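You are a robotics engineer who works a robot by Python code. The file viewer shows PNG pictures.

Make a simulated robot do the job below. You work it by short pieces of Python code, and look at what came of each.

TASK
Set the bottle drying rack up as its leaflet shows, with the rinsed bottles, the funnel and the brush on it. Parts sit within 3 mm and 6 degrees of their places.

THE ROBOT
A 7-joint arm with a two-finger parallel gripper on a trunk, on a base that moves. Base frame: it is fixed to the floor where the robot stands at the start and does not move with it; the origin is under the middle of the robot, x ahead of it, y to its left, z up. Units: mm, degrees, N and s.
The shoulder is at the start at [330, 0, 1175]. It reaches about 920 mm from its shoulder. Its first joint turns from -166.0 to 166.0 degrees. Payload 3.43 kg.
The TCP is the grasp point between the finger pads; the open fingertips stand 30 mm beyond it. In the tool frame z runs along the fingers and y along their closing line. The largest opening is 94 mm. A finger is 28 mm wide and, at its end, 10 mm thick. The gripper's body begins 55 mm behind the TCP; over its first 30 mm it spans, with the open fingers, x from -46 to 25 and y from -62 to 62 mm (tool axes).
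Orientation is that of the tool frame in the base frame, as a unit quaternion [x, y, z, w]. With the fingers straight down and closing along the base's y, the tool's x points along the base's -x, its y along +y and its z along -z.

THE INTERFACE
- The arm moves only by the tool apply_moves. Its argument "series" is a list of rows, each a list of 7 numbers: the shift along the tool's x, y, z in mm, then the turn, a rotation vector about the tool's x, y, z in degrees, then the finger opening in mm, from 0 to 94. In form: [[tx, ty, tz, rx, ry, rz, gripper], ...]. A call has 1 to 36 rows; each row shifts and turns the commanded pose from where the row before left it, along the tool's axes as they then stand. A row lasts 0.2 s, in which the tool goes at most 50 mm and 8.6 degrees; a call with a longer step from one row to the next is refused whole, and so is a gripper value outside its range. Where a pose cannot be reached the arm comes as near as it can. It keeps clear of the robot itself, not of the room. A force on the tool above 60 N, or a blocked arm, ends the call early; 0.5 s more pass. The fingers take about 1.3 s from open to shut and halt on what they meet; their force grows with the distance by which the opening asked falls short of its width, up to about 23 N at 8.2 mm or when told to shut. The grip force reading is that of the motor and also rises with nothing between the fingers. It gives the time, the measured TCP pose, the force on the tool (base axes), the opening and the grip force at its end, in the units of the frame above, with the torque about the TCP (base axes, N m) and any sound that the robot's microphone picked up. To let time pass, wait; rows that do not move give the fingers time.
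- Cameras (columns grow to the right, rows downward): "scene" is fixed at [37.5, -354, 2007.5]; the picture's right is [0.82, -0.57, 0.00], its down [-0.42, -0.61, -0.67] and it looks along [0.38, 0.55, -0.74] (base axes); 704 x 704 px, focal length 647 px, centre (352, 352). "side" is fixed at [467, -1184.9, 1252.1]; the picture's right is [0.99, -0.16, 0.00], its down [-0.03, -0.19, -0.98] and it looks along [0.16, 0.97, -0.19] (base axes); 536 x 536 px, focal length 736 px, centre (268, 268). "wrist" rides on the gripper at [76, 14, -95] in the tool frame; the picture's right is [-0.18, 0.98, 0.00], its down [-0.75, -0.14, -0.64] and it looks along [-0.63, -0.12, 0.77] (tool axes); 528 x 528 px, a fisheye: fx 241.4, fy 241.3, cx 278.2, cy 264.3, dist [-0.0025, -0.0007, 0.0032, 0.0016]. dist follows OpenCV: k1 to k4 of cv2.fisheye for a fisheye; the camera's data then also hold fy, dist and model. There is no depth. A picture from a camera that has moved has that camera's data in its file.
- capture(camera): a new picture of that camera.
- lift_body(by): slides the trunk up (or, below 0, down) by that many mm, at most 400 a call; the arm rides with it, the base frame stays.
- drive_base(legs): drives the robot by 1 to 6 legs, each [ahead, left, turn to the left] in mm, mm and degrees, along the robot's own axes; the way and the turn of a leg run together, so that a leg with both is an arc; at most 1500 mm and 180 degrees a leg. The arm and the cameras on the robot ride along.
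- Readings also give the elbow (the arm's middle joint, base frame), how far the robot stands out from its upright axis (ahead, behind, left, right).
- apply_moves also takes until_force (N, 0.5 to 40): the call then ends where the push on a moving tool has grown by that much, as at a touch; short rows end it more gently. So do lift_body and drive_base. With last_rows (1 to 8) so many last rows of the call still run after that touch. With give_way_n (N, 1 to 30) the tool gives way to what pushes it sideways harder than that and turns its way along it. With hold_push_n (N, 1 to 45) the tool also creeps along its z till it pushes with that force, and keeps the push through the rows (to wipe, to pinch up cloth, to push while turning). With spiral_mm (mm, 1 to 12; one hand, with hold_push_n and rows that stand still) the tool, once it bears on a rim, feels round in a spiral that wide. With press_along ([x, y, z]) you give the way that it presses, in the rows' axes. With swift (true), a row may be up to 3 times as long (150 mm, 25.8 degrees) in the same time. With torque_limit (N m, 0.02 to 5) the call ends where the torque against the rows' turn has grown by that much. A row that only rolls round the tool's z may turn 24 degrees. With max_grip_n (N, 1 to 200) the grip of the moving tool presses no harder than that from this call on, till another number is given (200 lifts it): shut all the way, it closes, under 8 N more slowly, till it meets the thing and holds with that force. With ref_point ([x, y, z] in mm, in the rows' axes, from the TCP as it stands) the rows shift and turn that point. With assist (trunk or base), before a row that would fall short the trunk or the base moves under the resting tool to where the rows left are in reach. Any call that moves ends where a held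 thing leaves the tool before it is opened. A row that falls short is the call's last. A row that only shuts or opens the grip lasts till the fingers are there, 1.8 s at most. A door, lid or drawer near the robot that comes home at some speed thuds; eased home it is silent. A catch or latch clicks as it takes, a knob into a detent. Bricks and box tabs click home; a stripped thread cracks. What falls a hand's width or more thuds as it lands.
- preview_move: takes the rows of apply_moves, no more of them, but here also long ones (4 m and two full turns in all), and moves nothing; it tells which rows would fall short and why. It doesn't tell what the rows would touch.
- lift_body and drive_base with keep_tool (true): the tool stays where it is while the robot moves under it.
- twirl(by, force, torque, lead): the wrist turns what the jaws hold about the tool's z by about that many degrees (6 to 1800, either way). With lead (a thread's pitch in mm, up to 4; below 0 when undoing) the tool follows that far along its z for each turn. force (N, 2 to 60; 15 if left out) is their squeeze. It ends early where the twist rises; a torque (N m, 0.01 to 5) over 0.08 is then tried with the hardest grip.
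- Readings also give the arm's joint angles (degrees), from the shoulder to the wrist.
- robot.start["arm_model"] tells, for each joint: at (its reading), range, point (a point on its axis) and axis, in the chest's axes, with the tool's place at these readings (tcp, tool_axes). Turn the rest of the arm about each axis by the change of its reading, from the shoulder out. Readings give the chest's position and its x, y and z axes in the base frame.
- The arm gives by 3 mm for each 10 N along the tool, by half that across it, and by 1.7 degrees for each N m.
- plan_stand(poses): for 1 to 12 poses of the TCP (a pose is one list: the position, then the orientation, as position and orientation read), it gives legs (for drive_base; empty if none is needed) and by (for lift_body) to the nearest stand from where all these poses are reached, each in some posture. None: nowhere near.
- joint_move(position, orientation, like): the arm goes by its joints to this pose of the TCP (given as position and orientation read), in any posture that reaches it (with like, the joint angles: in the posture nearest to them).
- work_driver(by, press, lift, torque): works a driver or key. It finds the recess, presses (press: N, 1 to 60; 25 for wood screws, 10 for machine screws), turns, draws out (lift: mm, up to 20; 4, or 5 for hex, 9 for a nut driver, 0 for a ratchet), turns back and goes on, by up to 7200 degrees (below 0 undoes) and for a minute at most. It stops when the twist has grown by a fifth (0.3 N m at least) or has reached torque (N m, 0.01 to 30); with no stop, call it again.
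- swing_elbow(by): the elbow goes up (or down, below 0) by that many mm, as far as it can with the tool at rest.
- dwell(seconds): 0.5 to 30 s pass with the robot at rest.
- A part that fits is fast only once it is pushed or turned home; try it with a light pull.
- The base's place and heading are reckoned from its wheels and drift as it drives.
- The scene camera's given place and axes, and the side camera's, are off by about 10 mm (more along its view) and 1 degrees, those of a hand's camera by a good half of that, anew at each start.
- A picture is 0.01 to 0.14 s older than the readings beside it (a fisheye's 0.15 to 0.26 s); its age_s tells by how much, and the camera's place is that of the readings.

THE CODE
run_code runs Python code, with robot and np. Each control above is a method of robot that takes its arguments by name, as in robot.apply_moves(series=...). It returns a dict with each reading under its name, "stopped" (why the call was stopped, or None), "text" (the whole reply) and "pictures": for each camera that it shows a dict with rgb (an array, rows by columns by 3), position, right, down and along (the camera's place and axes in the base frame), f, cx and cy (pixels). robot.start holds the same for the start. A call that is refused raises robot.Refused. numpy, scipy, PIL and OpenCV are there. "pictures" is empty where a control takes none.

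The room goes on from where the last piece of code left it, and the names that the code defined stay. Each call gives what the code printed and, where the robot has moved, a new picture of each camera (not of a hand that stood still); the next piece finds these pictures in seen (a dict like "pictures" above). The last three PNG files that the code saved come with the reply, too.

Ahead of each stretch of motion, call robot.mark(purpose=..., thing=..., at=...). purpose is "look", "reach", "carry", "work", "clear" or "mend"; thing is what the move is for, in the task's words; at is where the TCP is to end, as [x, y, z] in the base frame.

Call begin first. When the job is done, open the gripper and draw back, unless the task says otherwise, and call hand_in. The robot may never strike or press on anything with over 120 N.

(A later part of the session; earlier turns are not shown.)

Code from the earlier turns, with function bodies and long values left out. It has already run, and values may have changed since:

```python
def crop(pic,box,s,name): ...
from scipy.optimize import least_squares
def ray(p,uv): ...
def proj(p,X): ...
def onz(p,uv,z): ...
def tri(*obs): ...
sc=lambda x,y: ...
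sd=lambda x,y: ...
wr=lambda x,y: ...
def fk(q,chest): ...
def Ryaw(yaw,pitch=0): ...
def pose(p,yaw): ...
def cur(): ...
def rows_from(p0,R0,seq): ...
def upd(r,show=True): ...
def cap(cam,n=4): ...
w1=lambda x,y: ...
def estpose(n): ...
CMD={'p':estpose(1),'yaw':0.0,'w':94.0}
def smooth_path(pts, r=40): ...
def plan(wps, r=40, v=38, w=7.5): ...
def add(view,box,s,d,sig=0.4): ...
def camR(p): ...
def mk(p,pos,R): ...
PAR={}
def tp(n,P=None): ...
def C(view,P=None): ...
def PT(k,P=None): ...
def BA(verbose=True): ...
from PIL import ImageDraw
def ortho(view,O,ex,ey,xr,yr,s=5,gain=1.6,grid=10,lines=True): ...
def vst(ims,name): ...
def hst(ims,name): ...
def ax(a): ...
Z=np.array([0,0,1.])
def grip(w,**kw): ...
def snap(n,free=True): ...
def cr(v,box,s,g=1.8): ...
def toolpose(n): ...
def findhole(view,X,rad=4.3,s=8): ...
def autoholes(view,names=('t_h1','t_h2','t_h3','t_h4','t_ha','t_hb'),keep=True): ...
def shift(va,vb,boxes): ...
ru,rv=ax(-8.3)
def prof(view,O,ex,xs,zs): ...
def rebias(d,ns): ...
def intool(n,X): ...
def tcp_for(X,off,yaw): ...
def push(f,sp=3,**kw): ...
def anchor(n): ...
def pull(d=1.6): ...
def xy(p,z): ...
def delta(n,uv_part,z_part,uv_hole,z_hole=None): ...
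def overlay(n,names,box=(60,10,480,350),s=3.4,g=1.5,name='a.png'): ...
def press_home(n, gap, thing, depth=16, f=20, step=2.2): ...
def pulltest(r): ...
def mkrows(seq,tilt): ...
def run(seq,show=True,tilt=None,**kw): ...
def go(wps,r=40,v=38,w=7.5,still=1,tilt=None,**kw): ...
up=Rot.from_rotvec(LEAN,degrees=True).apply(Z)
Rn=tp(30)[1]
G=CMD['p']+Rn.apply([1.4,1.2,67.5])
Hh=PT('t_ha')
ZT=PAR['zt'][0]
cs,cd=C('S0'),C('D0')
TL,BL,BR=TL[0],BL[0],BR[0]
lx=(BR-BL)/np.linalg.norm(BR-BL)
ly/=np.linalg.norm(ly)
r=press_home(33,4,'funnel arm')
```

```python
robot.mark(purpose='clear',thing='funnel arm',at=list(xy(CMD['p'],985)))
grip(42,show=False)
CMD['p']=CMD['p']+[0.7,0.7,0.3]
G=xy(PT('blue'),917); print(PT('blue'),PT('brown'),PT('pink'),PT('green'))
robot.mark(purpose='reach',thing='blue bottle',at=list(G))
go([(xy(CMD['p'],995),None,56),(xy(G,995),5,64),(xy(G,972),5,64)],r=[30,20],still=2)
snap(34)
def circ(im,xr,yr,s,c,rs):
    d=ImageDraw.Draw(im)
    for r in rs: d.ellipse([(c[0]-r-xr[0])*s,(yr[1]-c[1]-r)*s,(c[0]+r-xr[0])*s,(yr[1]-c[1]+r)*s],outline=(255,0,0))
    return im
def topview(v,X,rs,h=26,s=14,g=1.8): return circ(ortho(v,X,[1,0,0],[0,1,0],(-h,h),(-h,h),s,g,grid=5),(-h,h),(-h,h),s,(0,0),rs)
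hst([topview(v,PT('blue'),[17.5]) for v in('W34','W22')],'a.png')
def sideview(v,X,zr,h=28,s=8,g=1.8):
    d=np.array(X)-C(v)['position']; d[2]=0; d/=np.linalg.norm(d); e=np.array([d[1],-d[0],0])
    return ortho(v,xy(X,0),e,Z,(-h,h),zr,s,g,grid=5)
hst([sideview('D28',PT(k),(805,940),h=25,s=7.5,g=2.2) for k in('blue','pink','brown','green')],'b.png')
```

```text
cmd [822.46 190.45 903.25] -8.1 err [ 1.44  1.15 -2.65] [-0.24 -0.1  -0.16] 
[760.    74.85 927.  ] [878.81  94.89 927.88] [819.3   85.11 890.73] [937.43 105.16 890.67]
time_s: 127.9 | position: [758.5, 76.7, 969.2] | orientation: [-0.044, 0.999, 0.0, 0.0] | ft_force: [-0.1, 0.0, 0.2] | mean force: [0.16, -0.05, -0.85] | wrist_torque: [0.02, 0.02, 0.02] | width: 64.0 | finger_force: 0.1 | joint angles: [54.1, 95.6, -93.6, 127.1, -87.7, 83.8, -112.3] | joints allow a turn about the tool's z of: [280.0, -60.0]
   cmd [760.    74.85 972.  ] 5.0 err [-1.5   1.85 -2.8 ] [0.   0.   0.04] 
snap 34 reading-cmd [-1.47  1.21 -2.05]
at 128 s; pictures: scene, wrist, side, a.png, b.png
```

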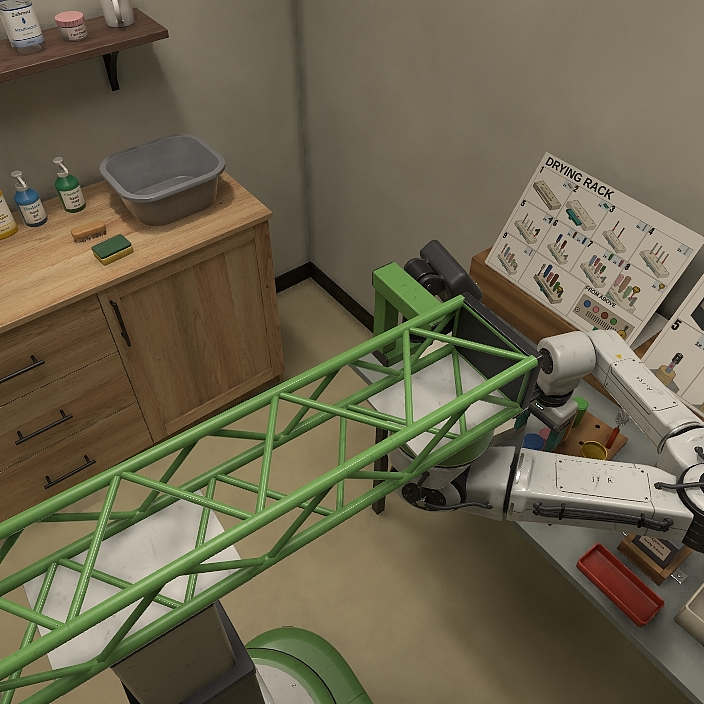

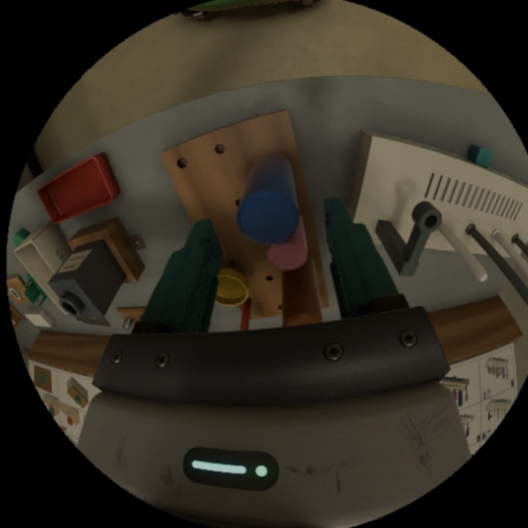

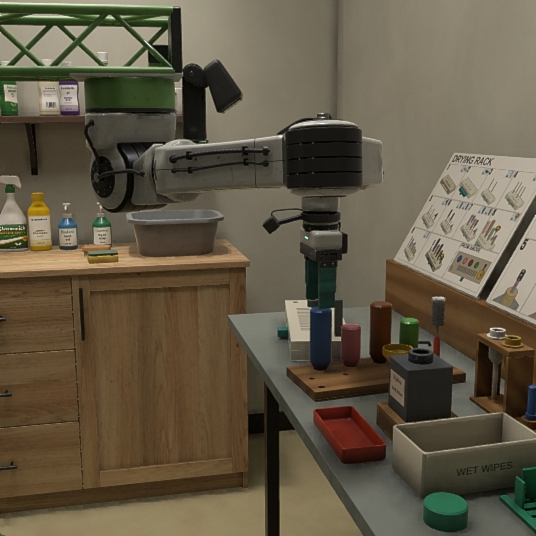

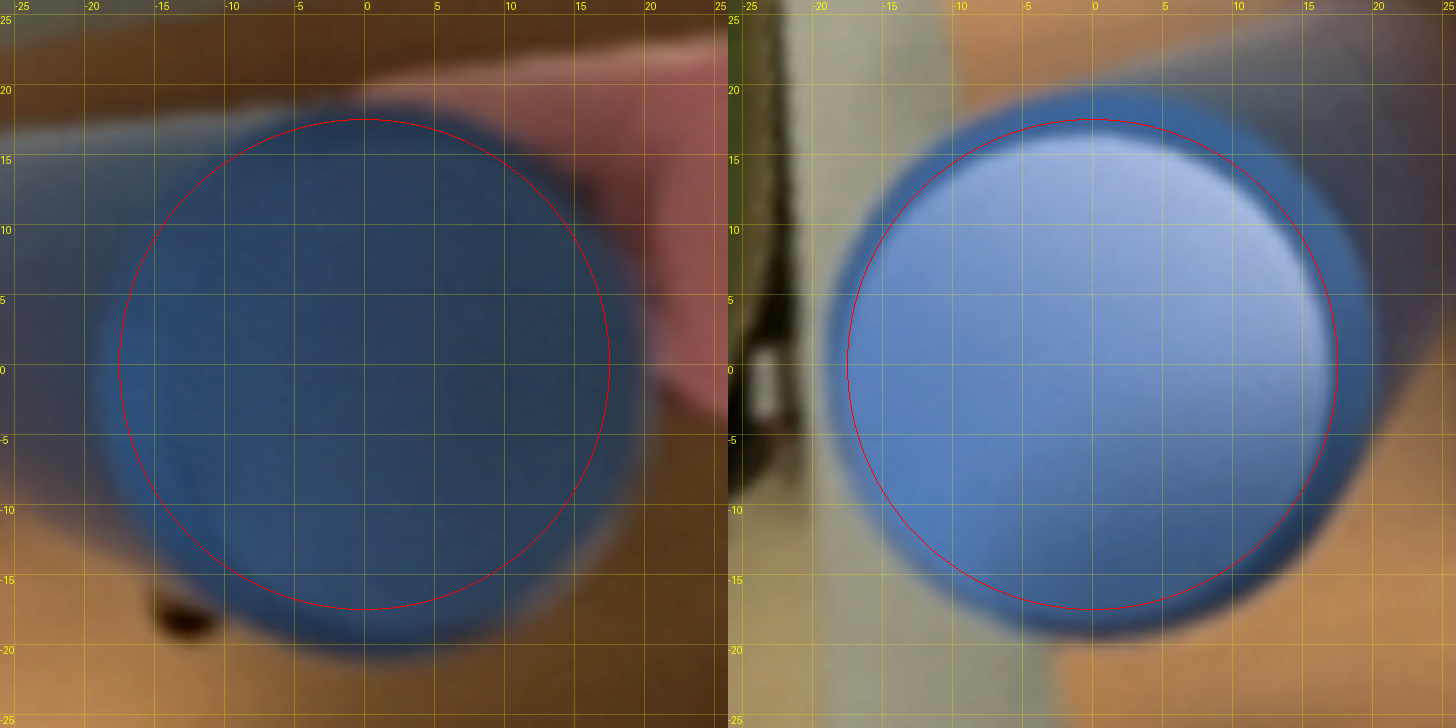

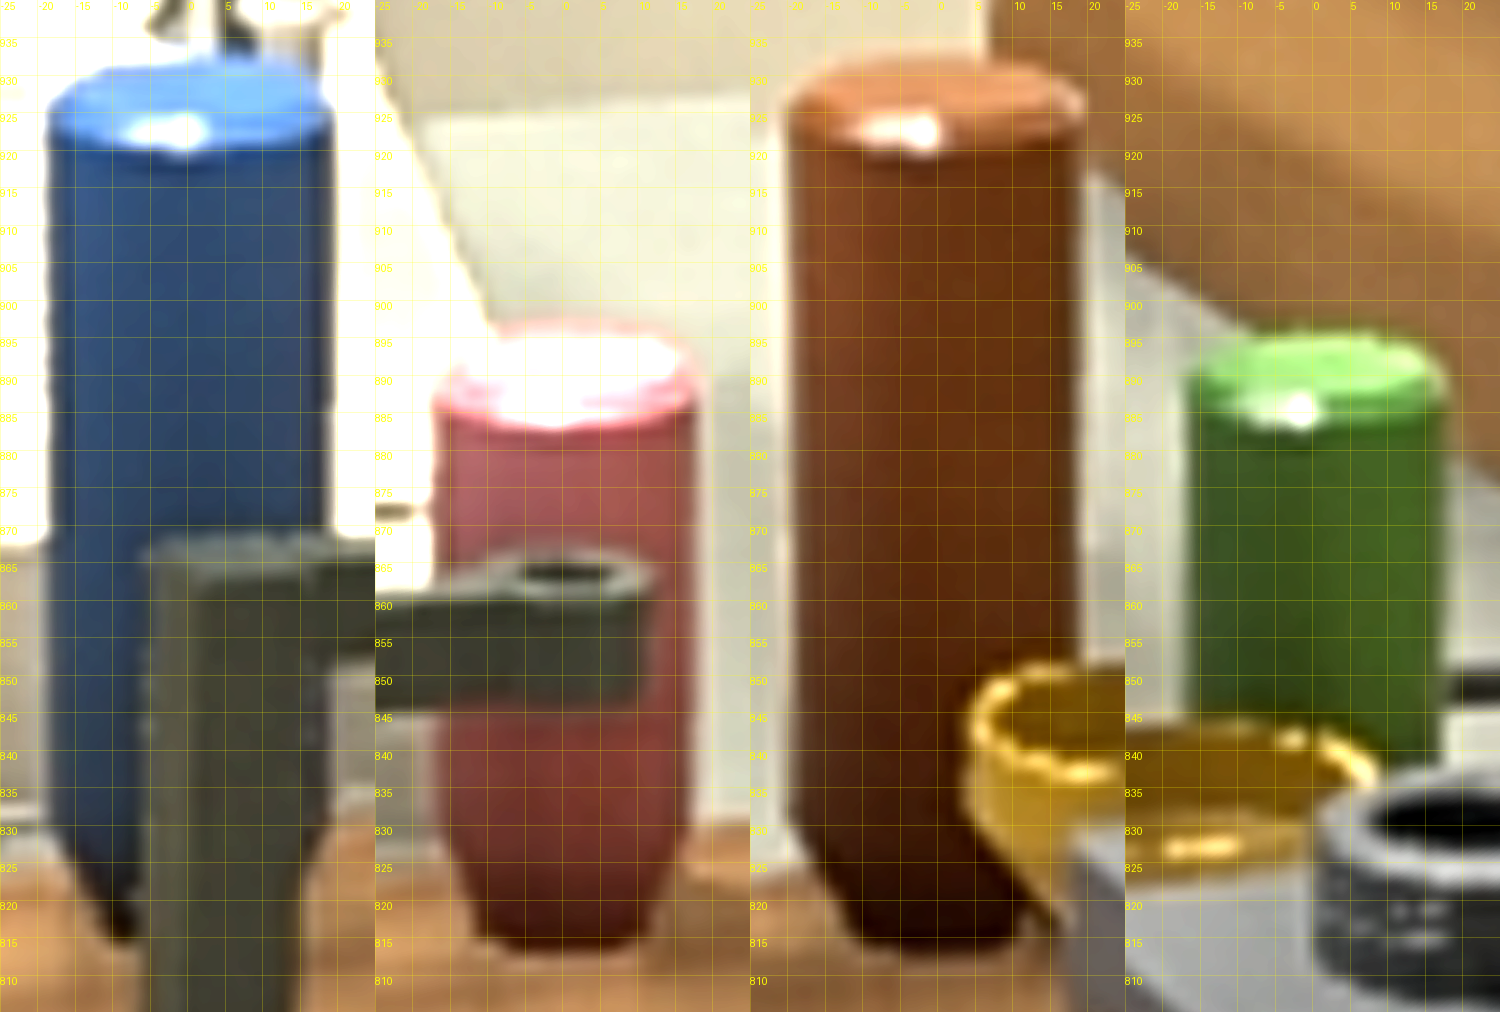

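```python
CMD['p']=CMD['p']+[-2.0,1.8,-2.2]
go([(G,5,60)],v=28,still=0,show=False)
grip(0); snap(35)
Hh=PT('t_h1')
robot.mark(purpose='carry',thing='blue bottle',at=list(xy(Hh,968)))
go([(xy(G,1075),None,0),(xy(PT('t_h4')-15*ru,1116),-3,0),(xy(Hh,1114),-8.3,0)],r=[30,70],v=36,still=2)
snap(36)
hst([cr('W35',(190,100,350,330),4.4,2.2),cr('W36',(190,100,350,330),4.4,1.6)],'a.png')
sideview('D36',Hh,(940,1100),h=35,s=7,g=1.5).save('b.png')
```

```text
cmd [760.    74.85 917.  ] 5.0 err [ 1.8  -1.95  1.7 ] [-0.    0.11  0.04] 
time_s: 130.6 | position: [762.2, 73.1, 918.7] | orientation: [-0.044, 0.999, 0.001, 0.001] | ft_force: [0.5, 0.8, 1.0] | mean force: [0.08, 0.72, 0.64] | wrist_torque: [0.06, -0.01, 0.0] | width: 39.0 | finger_force: 22.9 | joint angles: [53.7, 91.5, -100.2, 126.0, -94.8, 80.8, -112.4] | joints allow a turn about the tool's z of: [290.0, -60.0]
   cmd [760.    74.85 917.  ] 5.0 err [ 2.2  -1.75  1.7 ] [ 0.12 -0.11  0.04] 
snap 35 reading-cmd [ 1.22 -0.59  0.67]
time_s: 134.6 | position: [848.5, 445.8, 1116.0] | orientation: [0.073, 0.997, -0.003, 0.002] | ft_force: [-0.5, -0.5, -0.5] | mean force: [0.58, 0.27, 0.03] | wrist_torque: [0.01, -0.02, 0.02] | width: 39.0 | finger_force: 22.5 | joint angles: [-9.1, 108.3, -94.8, 64.7, -71.8, 93.9, -98.0] | joints allow a turn about the tool's z of: [200.0, -70.0]
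   cmd [ 848.34  447.38 1114.  ] -8.299999999999999 err [ 0.16 -1.58  2.  ] [-0.36 -0.2  -0.08] 
snap 36 reading-cmd [ 0.18 -0.74  1.81]
at 135 s; pictures: scene, wrist, side, a.png, b.png
```

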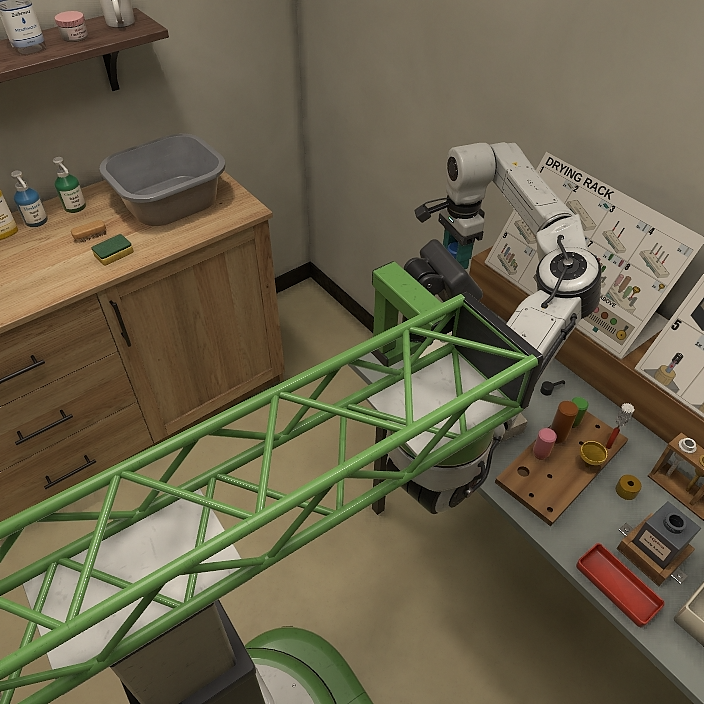

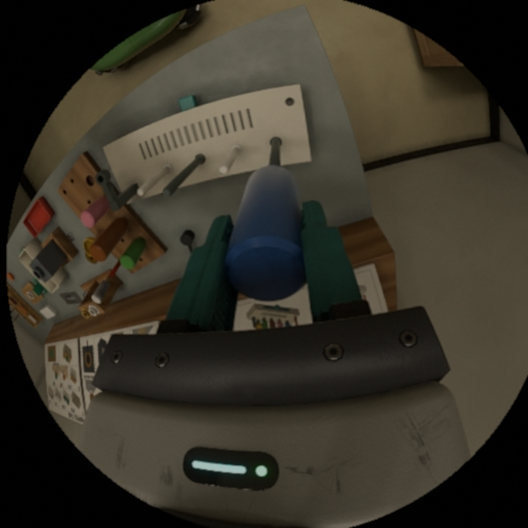

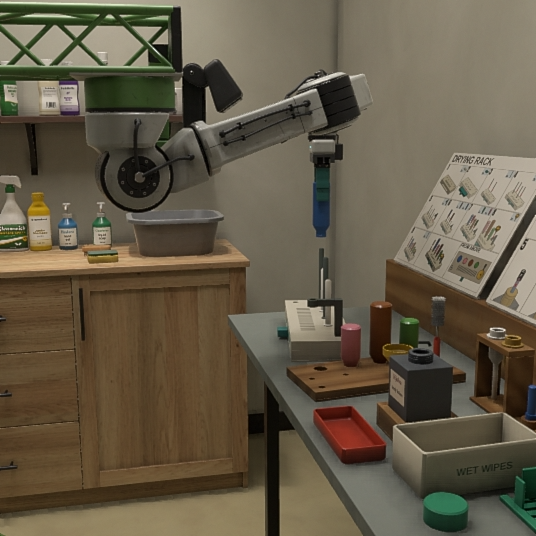

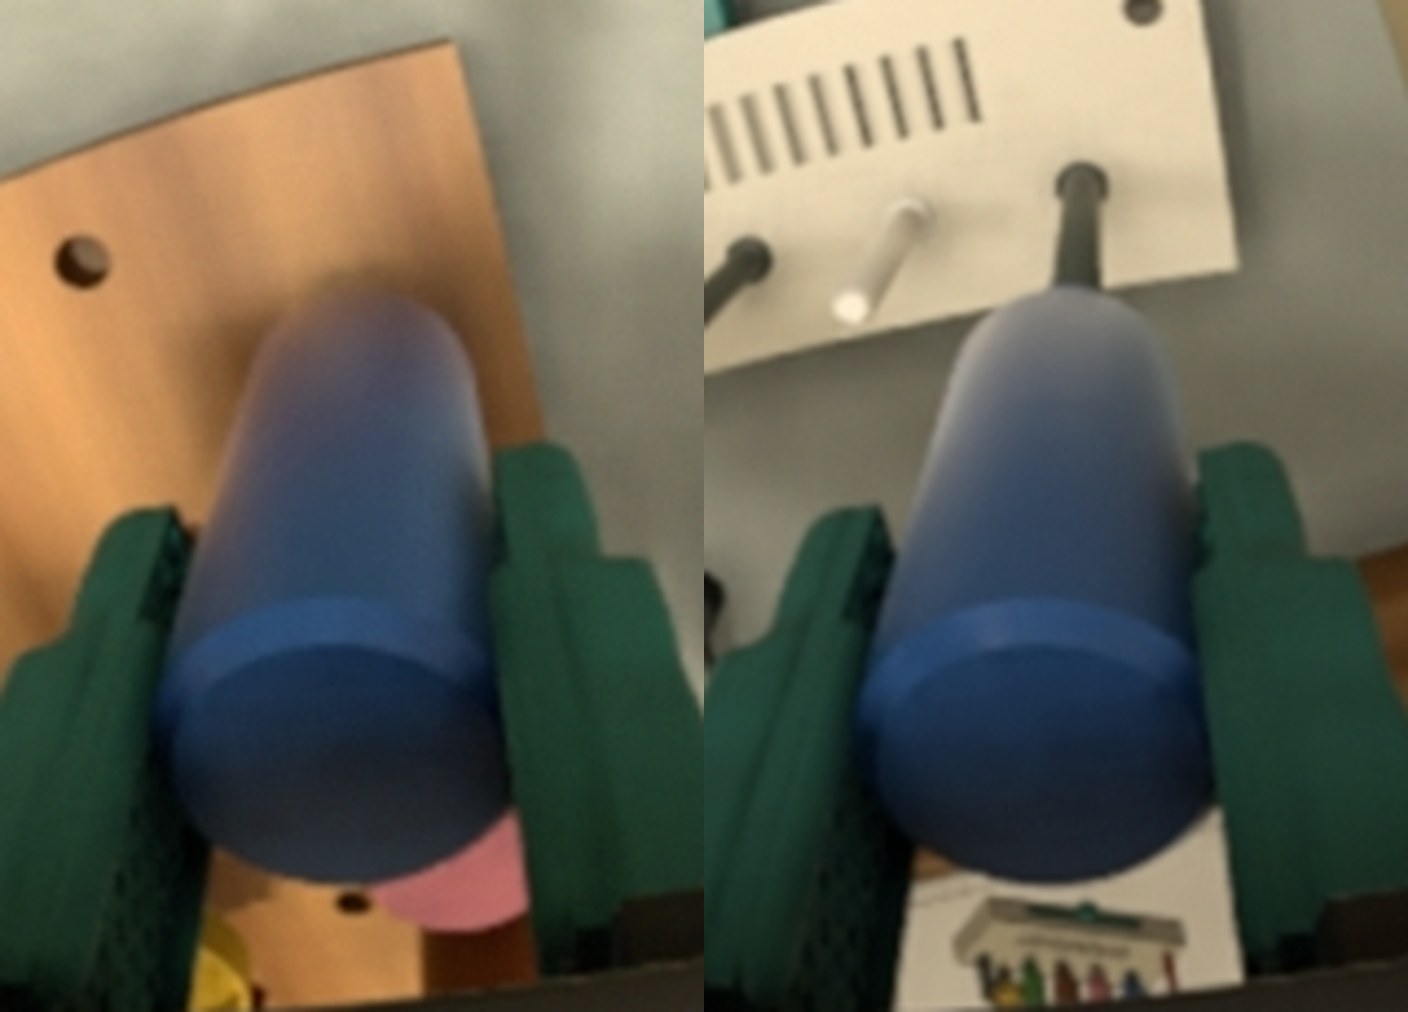

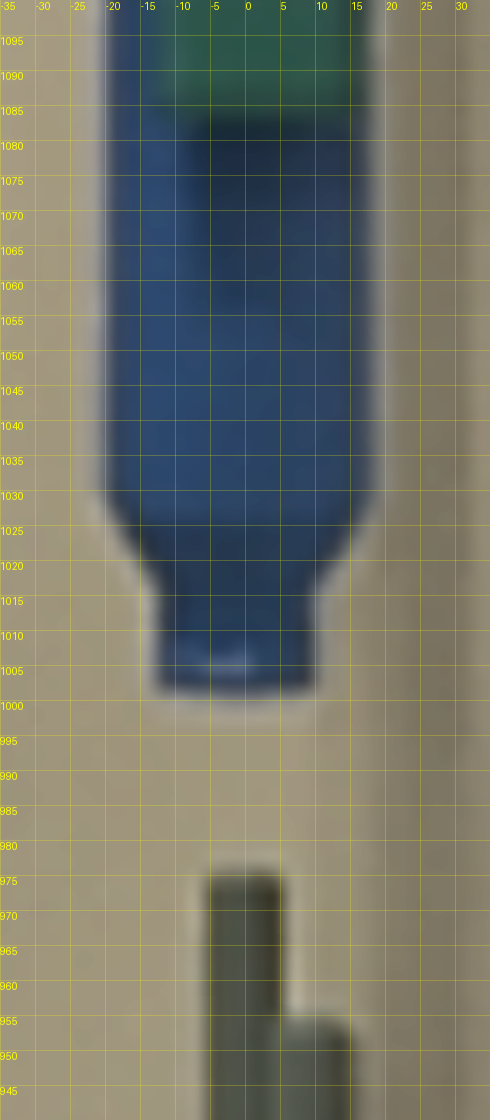

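```python
def fitpose(n,obs,sp=1.0):
    n=str(n)
    def res(x):
        P=dict(PAR);P['v'+n]=x;c=C('W'+n,P)
        return np.concatenate([(proj(c,PT(k) if isinstance(k,str) else np.array(k))-np.array(uv))/0.4 for k,uv in obs]+[x/np.r_[[sp]*3,[.1]*3]])
    so=least_squares(res,np.zeros(6)); PAR['v'+n]=so.x; b=tp(n)[0]-CMD['p']
    print('res px',so.fun[:-6]*0.4,'bias',b); return b
q=lambda x,y:(190+(x-704)/4.4,100+y/4.4)
b=fitpose(36,[(PT('t_h1')+[0,0,1.5],q(1082,187)),('t_bl',q(1239,270)),('t_s16a',q(959,38)),('t_s16b',q(977,122))])
def toolortho(n,z,rs,h=26,s=14,g=1.8):
    t,R=tp(n); return circ(ortho('W%d'%n,t+R.apply([0,0,z]),R.apply([0,1,0]),R.apply([1,0,0]),(-h,h),(-h,h),s,g,grid=5),(-h,h),(-h,h),s,(0,0),rs)
CMD['p']=CMD['p']+b; CMD['e']=np.array([-0.1,-0.1,0])
T=Hh+1.1*ru
go([(xy(T,1098),None,0),(xy(T,982),None,0)],r=8,v=24,still=2)
snap(37)
hst([toolortho(37,-9.3,[16.7]),toolortho(37,86,[19.8])],'a.png')
sideview('D37',Hh,(835,1000),h=35,s=7,g=1.5).save('b.png')
cr('W37',(100,30,400,330),4,1.4).save('c.png')
autoholes('W37',('t_hb',),keep=False)
```

```text
res px [ 0.12  0.04  0.17 -0.16 -0.24 -0.1   0.08  0.06] bias [-0.25  0.13  0.88]
time_s: 136.6 | position: [850.7, 446.2, 980.4] | orientation: [0.072, 0.997, -0.003, 0.001] | ft_force: [-0.3, -0.2, 0.1] | mean force: [0.22, -0.23, -0.3] | wrist_torque: [-0.01, -0.01, -0.02] | width: 39.0 | finger_force: 22.7 | joint angles: [-8.4, 98.6, -101.6, 69.4, -78.0, 82.5, -95.5] | joints allow a turn about the tool's z of: [280.0, -70.0]
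   cmd [849.43 447.23 982.  ] -8.299999999999999 err [ 1.27 -1.03 -1.6 ] [-0.35 -0.09  0.04] 
snap 37 reading-cmd [ 1.02 -0.55 -0.82]
W37 t_hb [-0.55  0.63  0.  ] dia 12.6
at 137 s; pictures: scene, wrist, side, a.png, b.png, c.png
```

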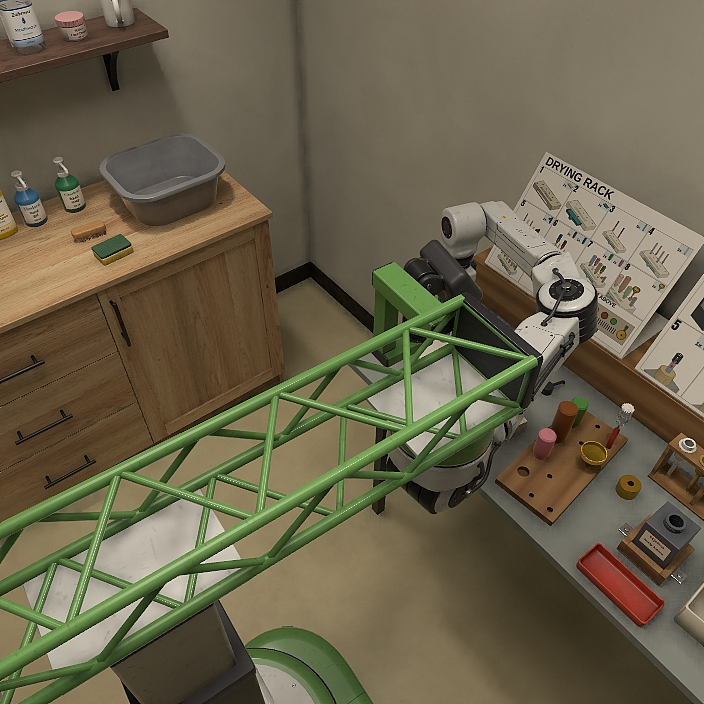

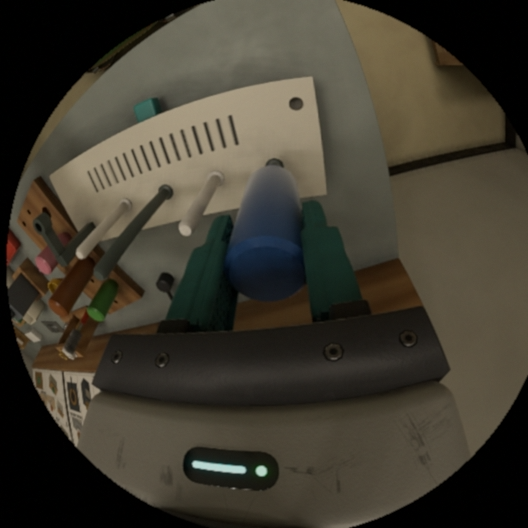

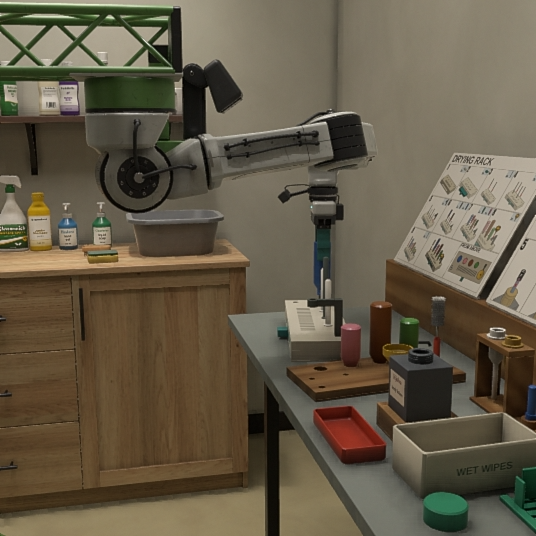

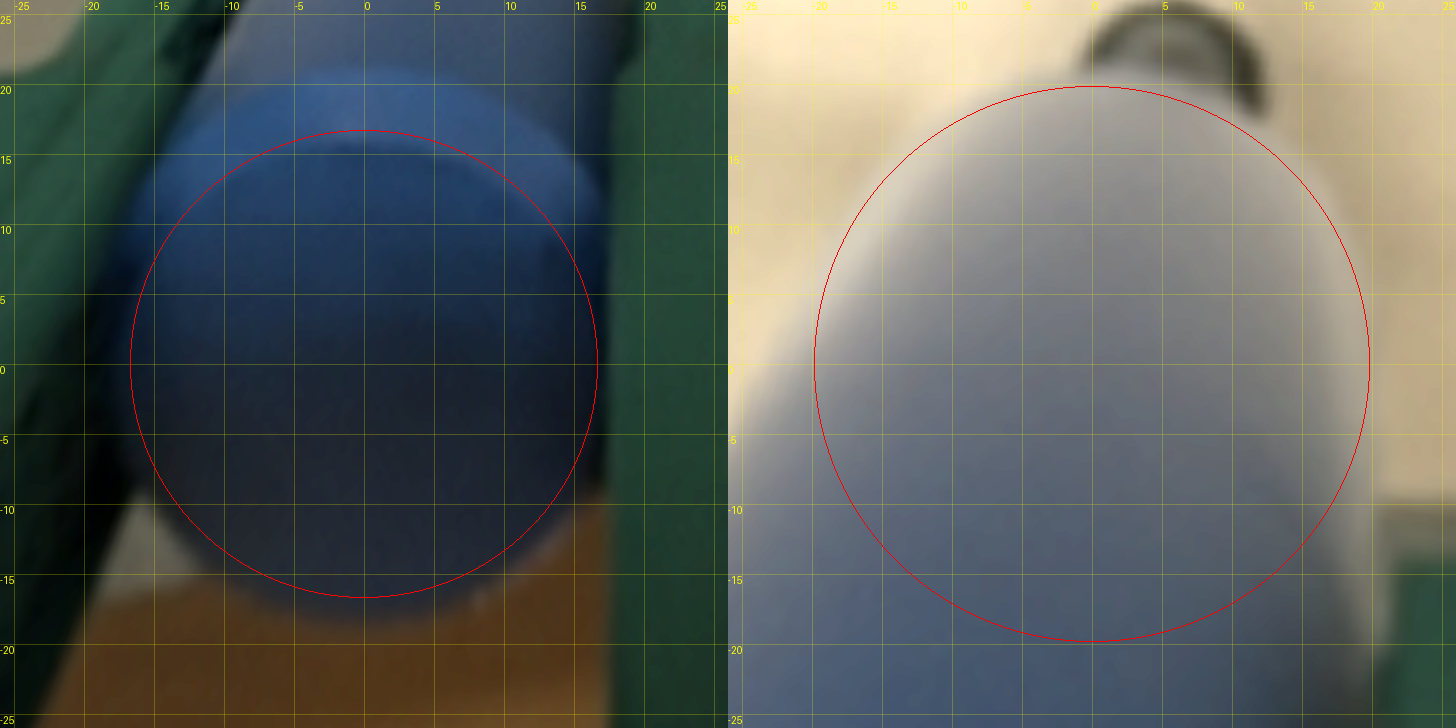

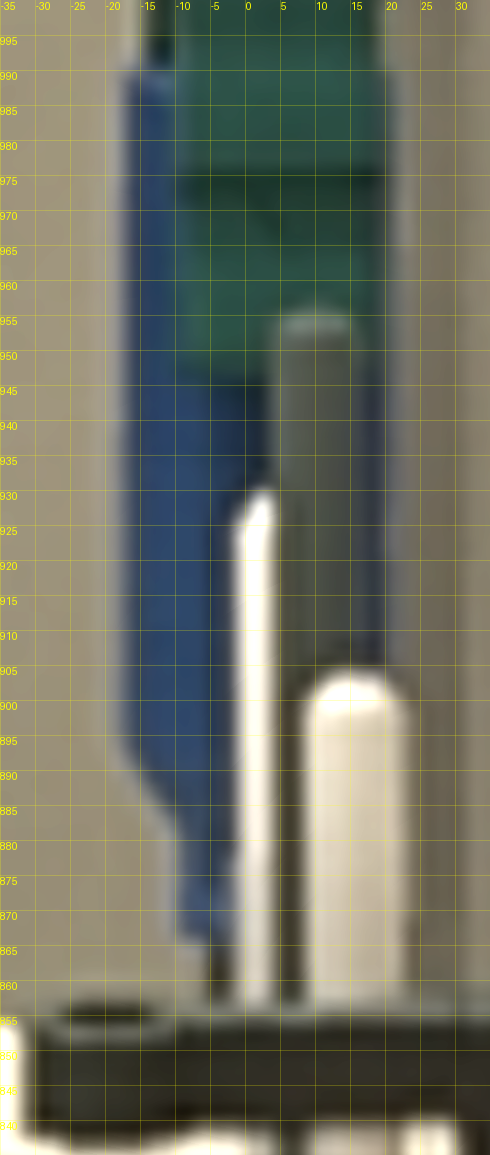

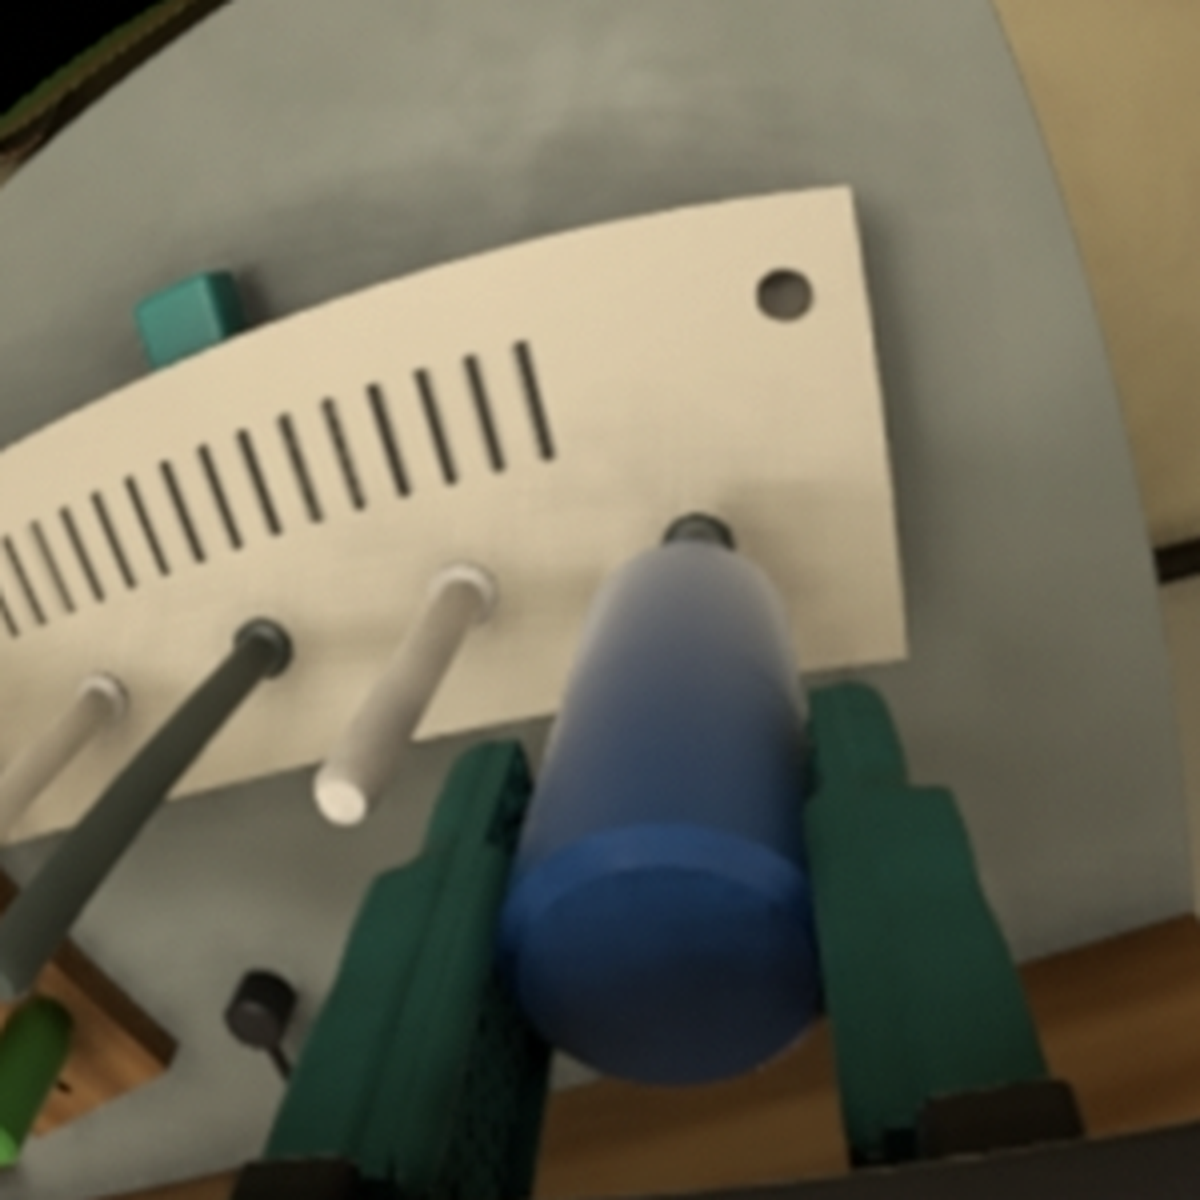

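```python
q=lambda x,y:(100+x/4,30+y/4)
b=fitpose(37,[('t_hb',q(784,295)),('t_bl',q(907,658)),('t_fl',q(851,185)),('t_s16a',q(521,341)),('t_s16b',q(549,461))])
off=tp(37)[0]-Hh; print(off@ru,off@rv)
d=-1.2*ru-(off@rv)*rv
def set_down(n,d,dist,f=2.0):
    p0=CMD['p']+d; z0=cur()[0][2]
    ks=list(np.arange(3,dist-3,3.))+list(np.arange(dist-2.5,dist+9,1.5))
    r=run([(p0-[0,0,k],CMD['yaw'],CMD['w']) for k in ks],until_force=f)
    snap(n,False); z=(estpose(n)[2]+cur()[0][2])/2
    if r['stopped']: CMD['p']=xy(p0,z)
    print('went down',z0-z); return r
r=set_down(38,d,13)
sideview('D38',Hh,(835,1000),h=35,s=7,g=1.5).save('b.png')
```

```text
res px [ 0.07 -0.06  0.31  0.39 -0.74 -0.1  -0.03  0.08  0.44 -0.16] bias [ 1.25 -0.96 -0.37]
2.4804309210597464 0.7733584287697131
time_s: 138.7 | position: [850.4, 447.1, 967.9] | orientation: [0.072, 0.997, -0.003, 0.001] | ft_force: [0.0, -0.6, 1.5] | wrist_torque: [-0.02, -0.01, -0.02] | width: 39.0 | finger_force: 23.2 | joint angles: [-8.6, 97.5, -102.3, 69.4, -78.8, 81.5, -95.2] | joints allow a turn about the tool's z of: [280.0, -70.0] | stopped in row 8: the force on the tool changed by as much as was asked; the commanded pose now lies on the row's line, as far along as the tool got
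   cmd [848.35 448.16 961.  ] -8.299999999999999 err [ 2.05 -1.06  6.9 ] [-0.35 -0.09  0.04] stopped in row 8: the force on the tool changed by as much as was asked; the commanded pose now lies on the row's line, as far along as the tool got
snap 38 reading-cmd [ 1.4  -0.09  6.63]
went down 12.632506357566967
at 139 s; pictures: scene, wrist, side, b.png
```

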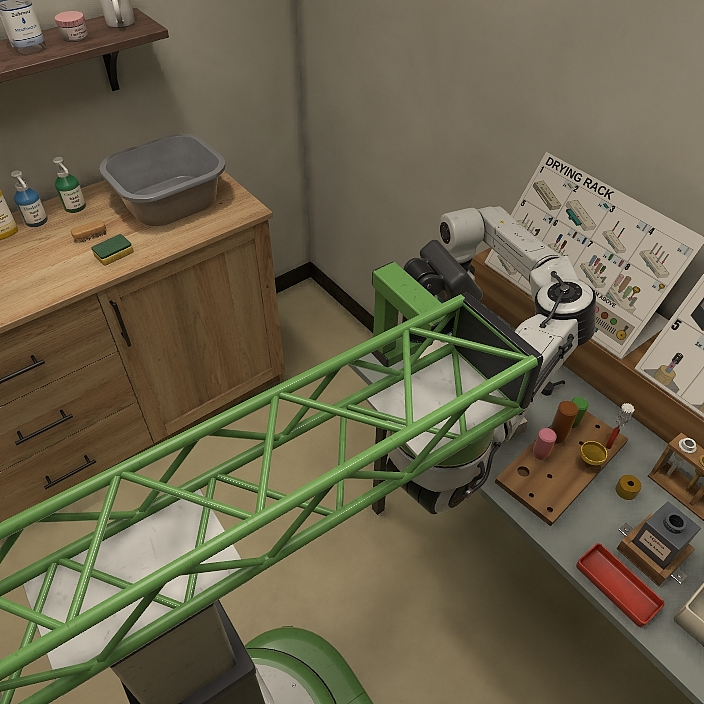

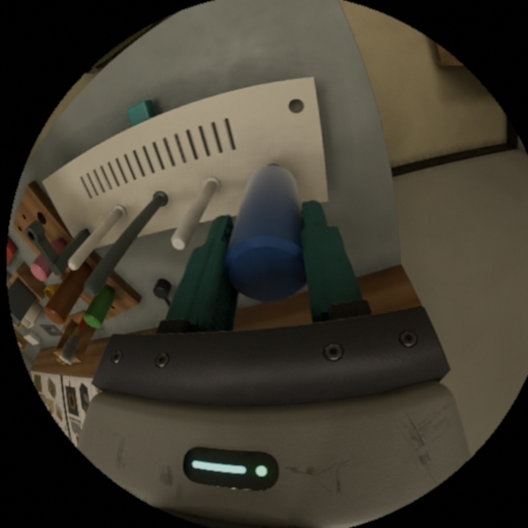

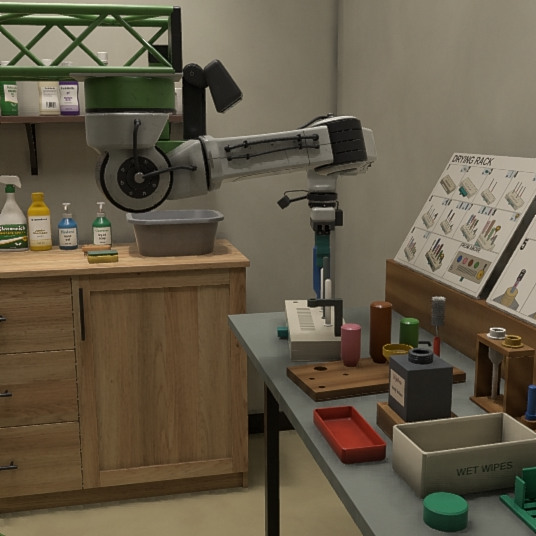

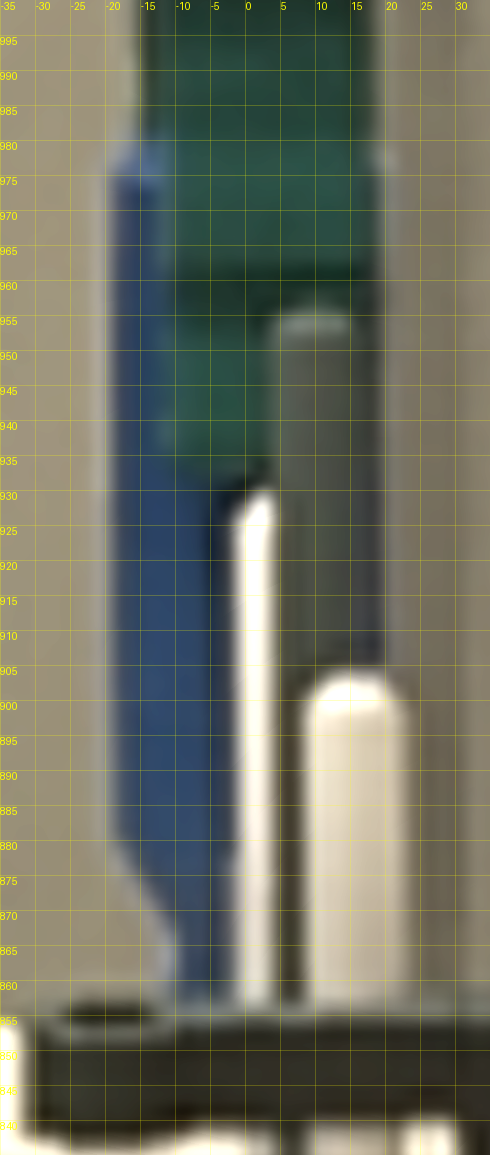

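```python
robot.mark(purpose='clear',thing='blue bottle',at=list(xy(CMD['p'],1035)))
grip(58,show=False); snap(39,False)
CMD['p']=CMD['p']+[1.2,-0.8,0.3]; CMD['e']=np.array([-0.15,-0.05,0])
G=xy(PT('brown'),917)
robot.mark(purpose='reach',thing='brown bottle',at=list(G))
go([(xy(CMD['p'],1042),None,60),(xy(G,1015),5,60),(xy(G,972),5,60)],r=[22,25],still=2)
snap(40)
hst([topview(v,PT('brown'),[16.7]) for v in('W40','W26')],'a.png')
hst([sideview(v,Hh,(835,1000),h=35,s=6,g=1.5) for v in('D39','D40')]+[cr('W39',(190,100,350,330),4.2,1.6)],'b.png')
overlay(40,['brown','green','pink','b_fl','b_fr','b_o4','b_o2','t_br','funnel','brushtop'],name='c.png')
```

```text
cmd [848.35 448.16 967.77] -8.299999999999999 err [ 2.45 -1.06 -0.37] [0.01 0.11 0.04] 
snap 39 reading-cmd [ 2.08 -0.54 -0.34]
time_s: 142.9 | position: [879.6, 95.0, 971.0] | orientation: [-0.044, 0.999, 0.001, -0.002] | ft_force: [-0.6, -0.2, 0.1] | mean force: [0.44, -0.17, -0.26] | wrist_torque: [0.02, 0.02, -0.02] | width: 61.3 | finger_force: 0.1 | joint angles: [43.9, 98.2, -97.3, 102.9, -83.4, 81.2, -126.9] | joints allow a turn about the tool's z of: [300.0, -40.0]
   cmd [878.81  94.89 972.  ] 5.0 err [ 0.79  0.11 -1.  ] [0.1  0.23 0.04] 
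snap 40 reading-cmd [ 0.08  1.01 -0.76]
brown 713 704; green 781 827; pink 638 366; b_fl 883 802; b_fr 540 873; b_o4 675 800; b_o2 488 297; t_br 930 421; funnel 412 640; brushtop 432 1074;
at 143 s; pictures: scene, wrist, side, a.png, b.png, c.png
```

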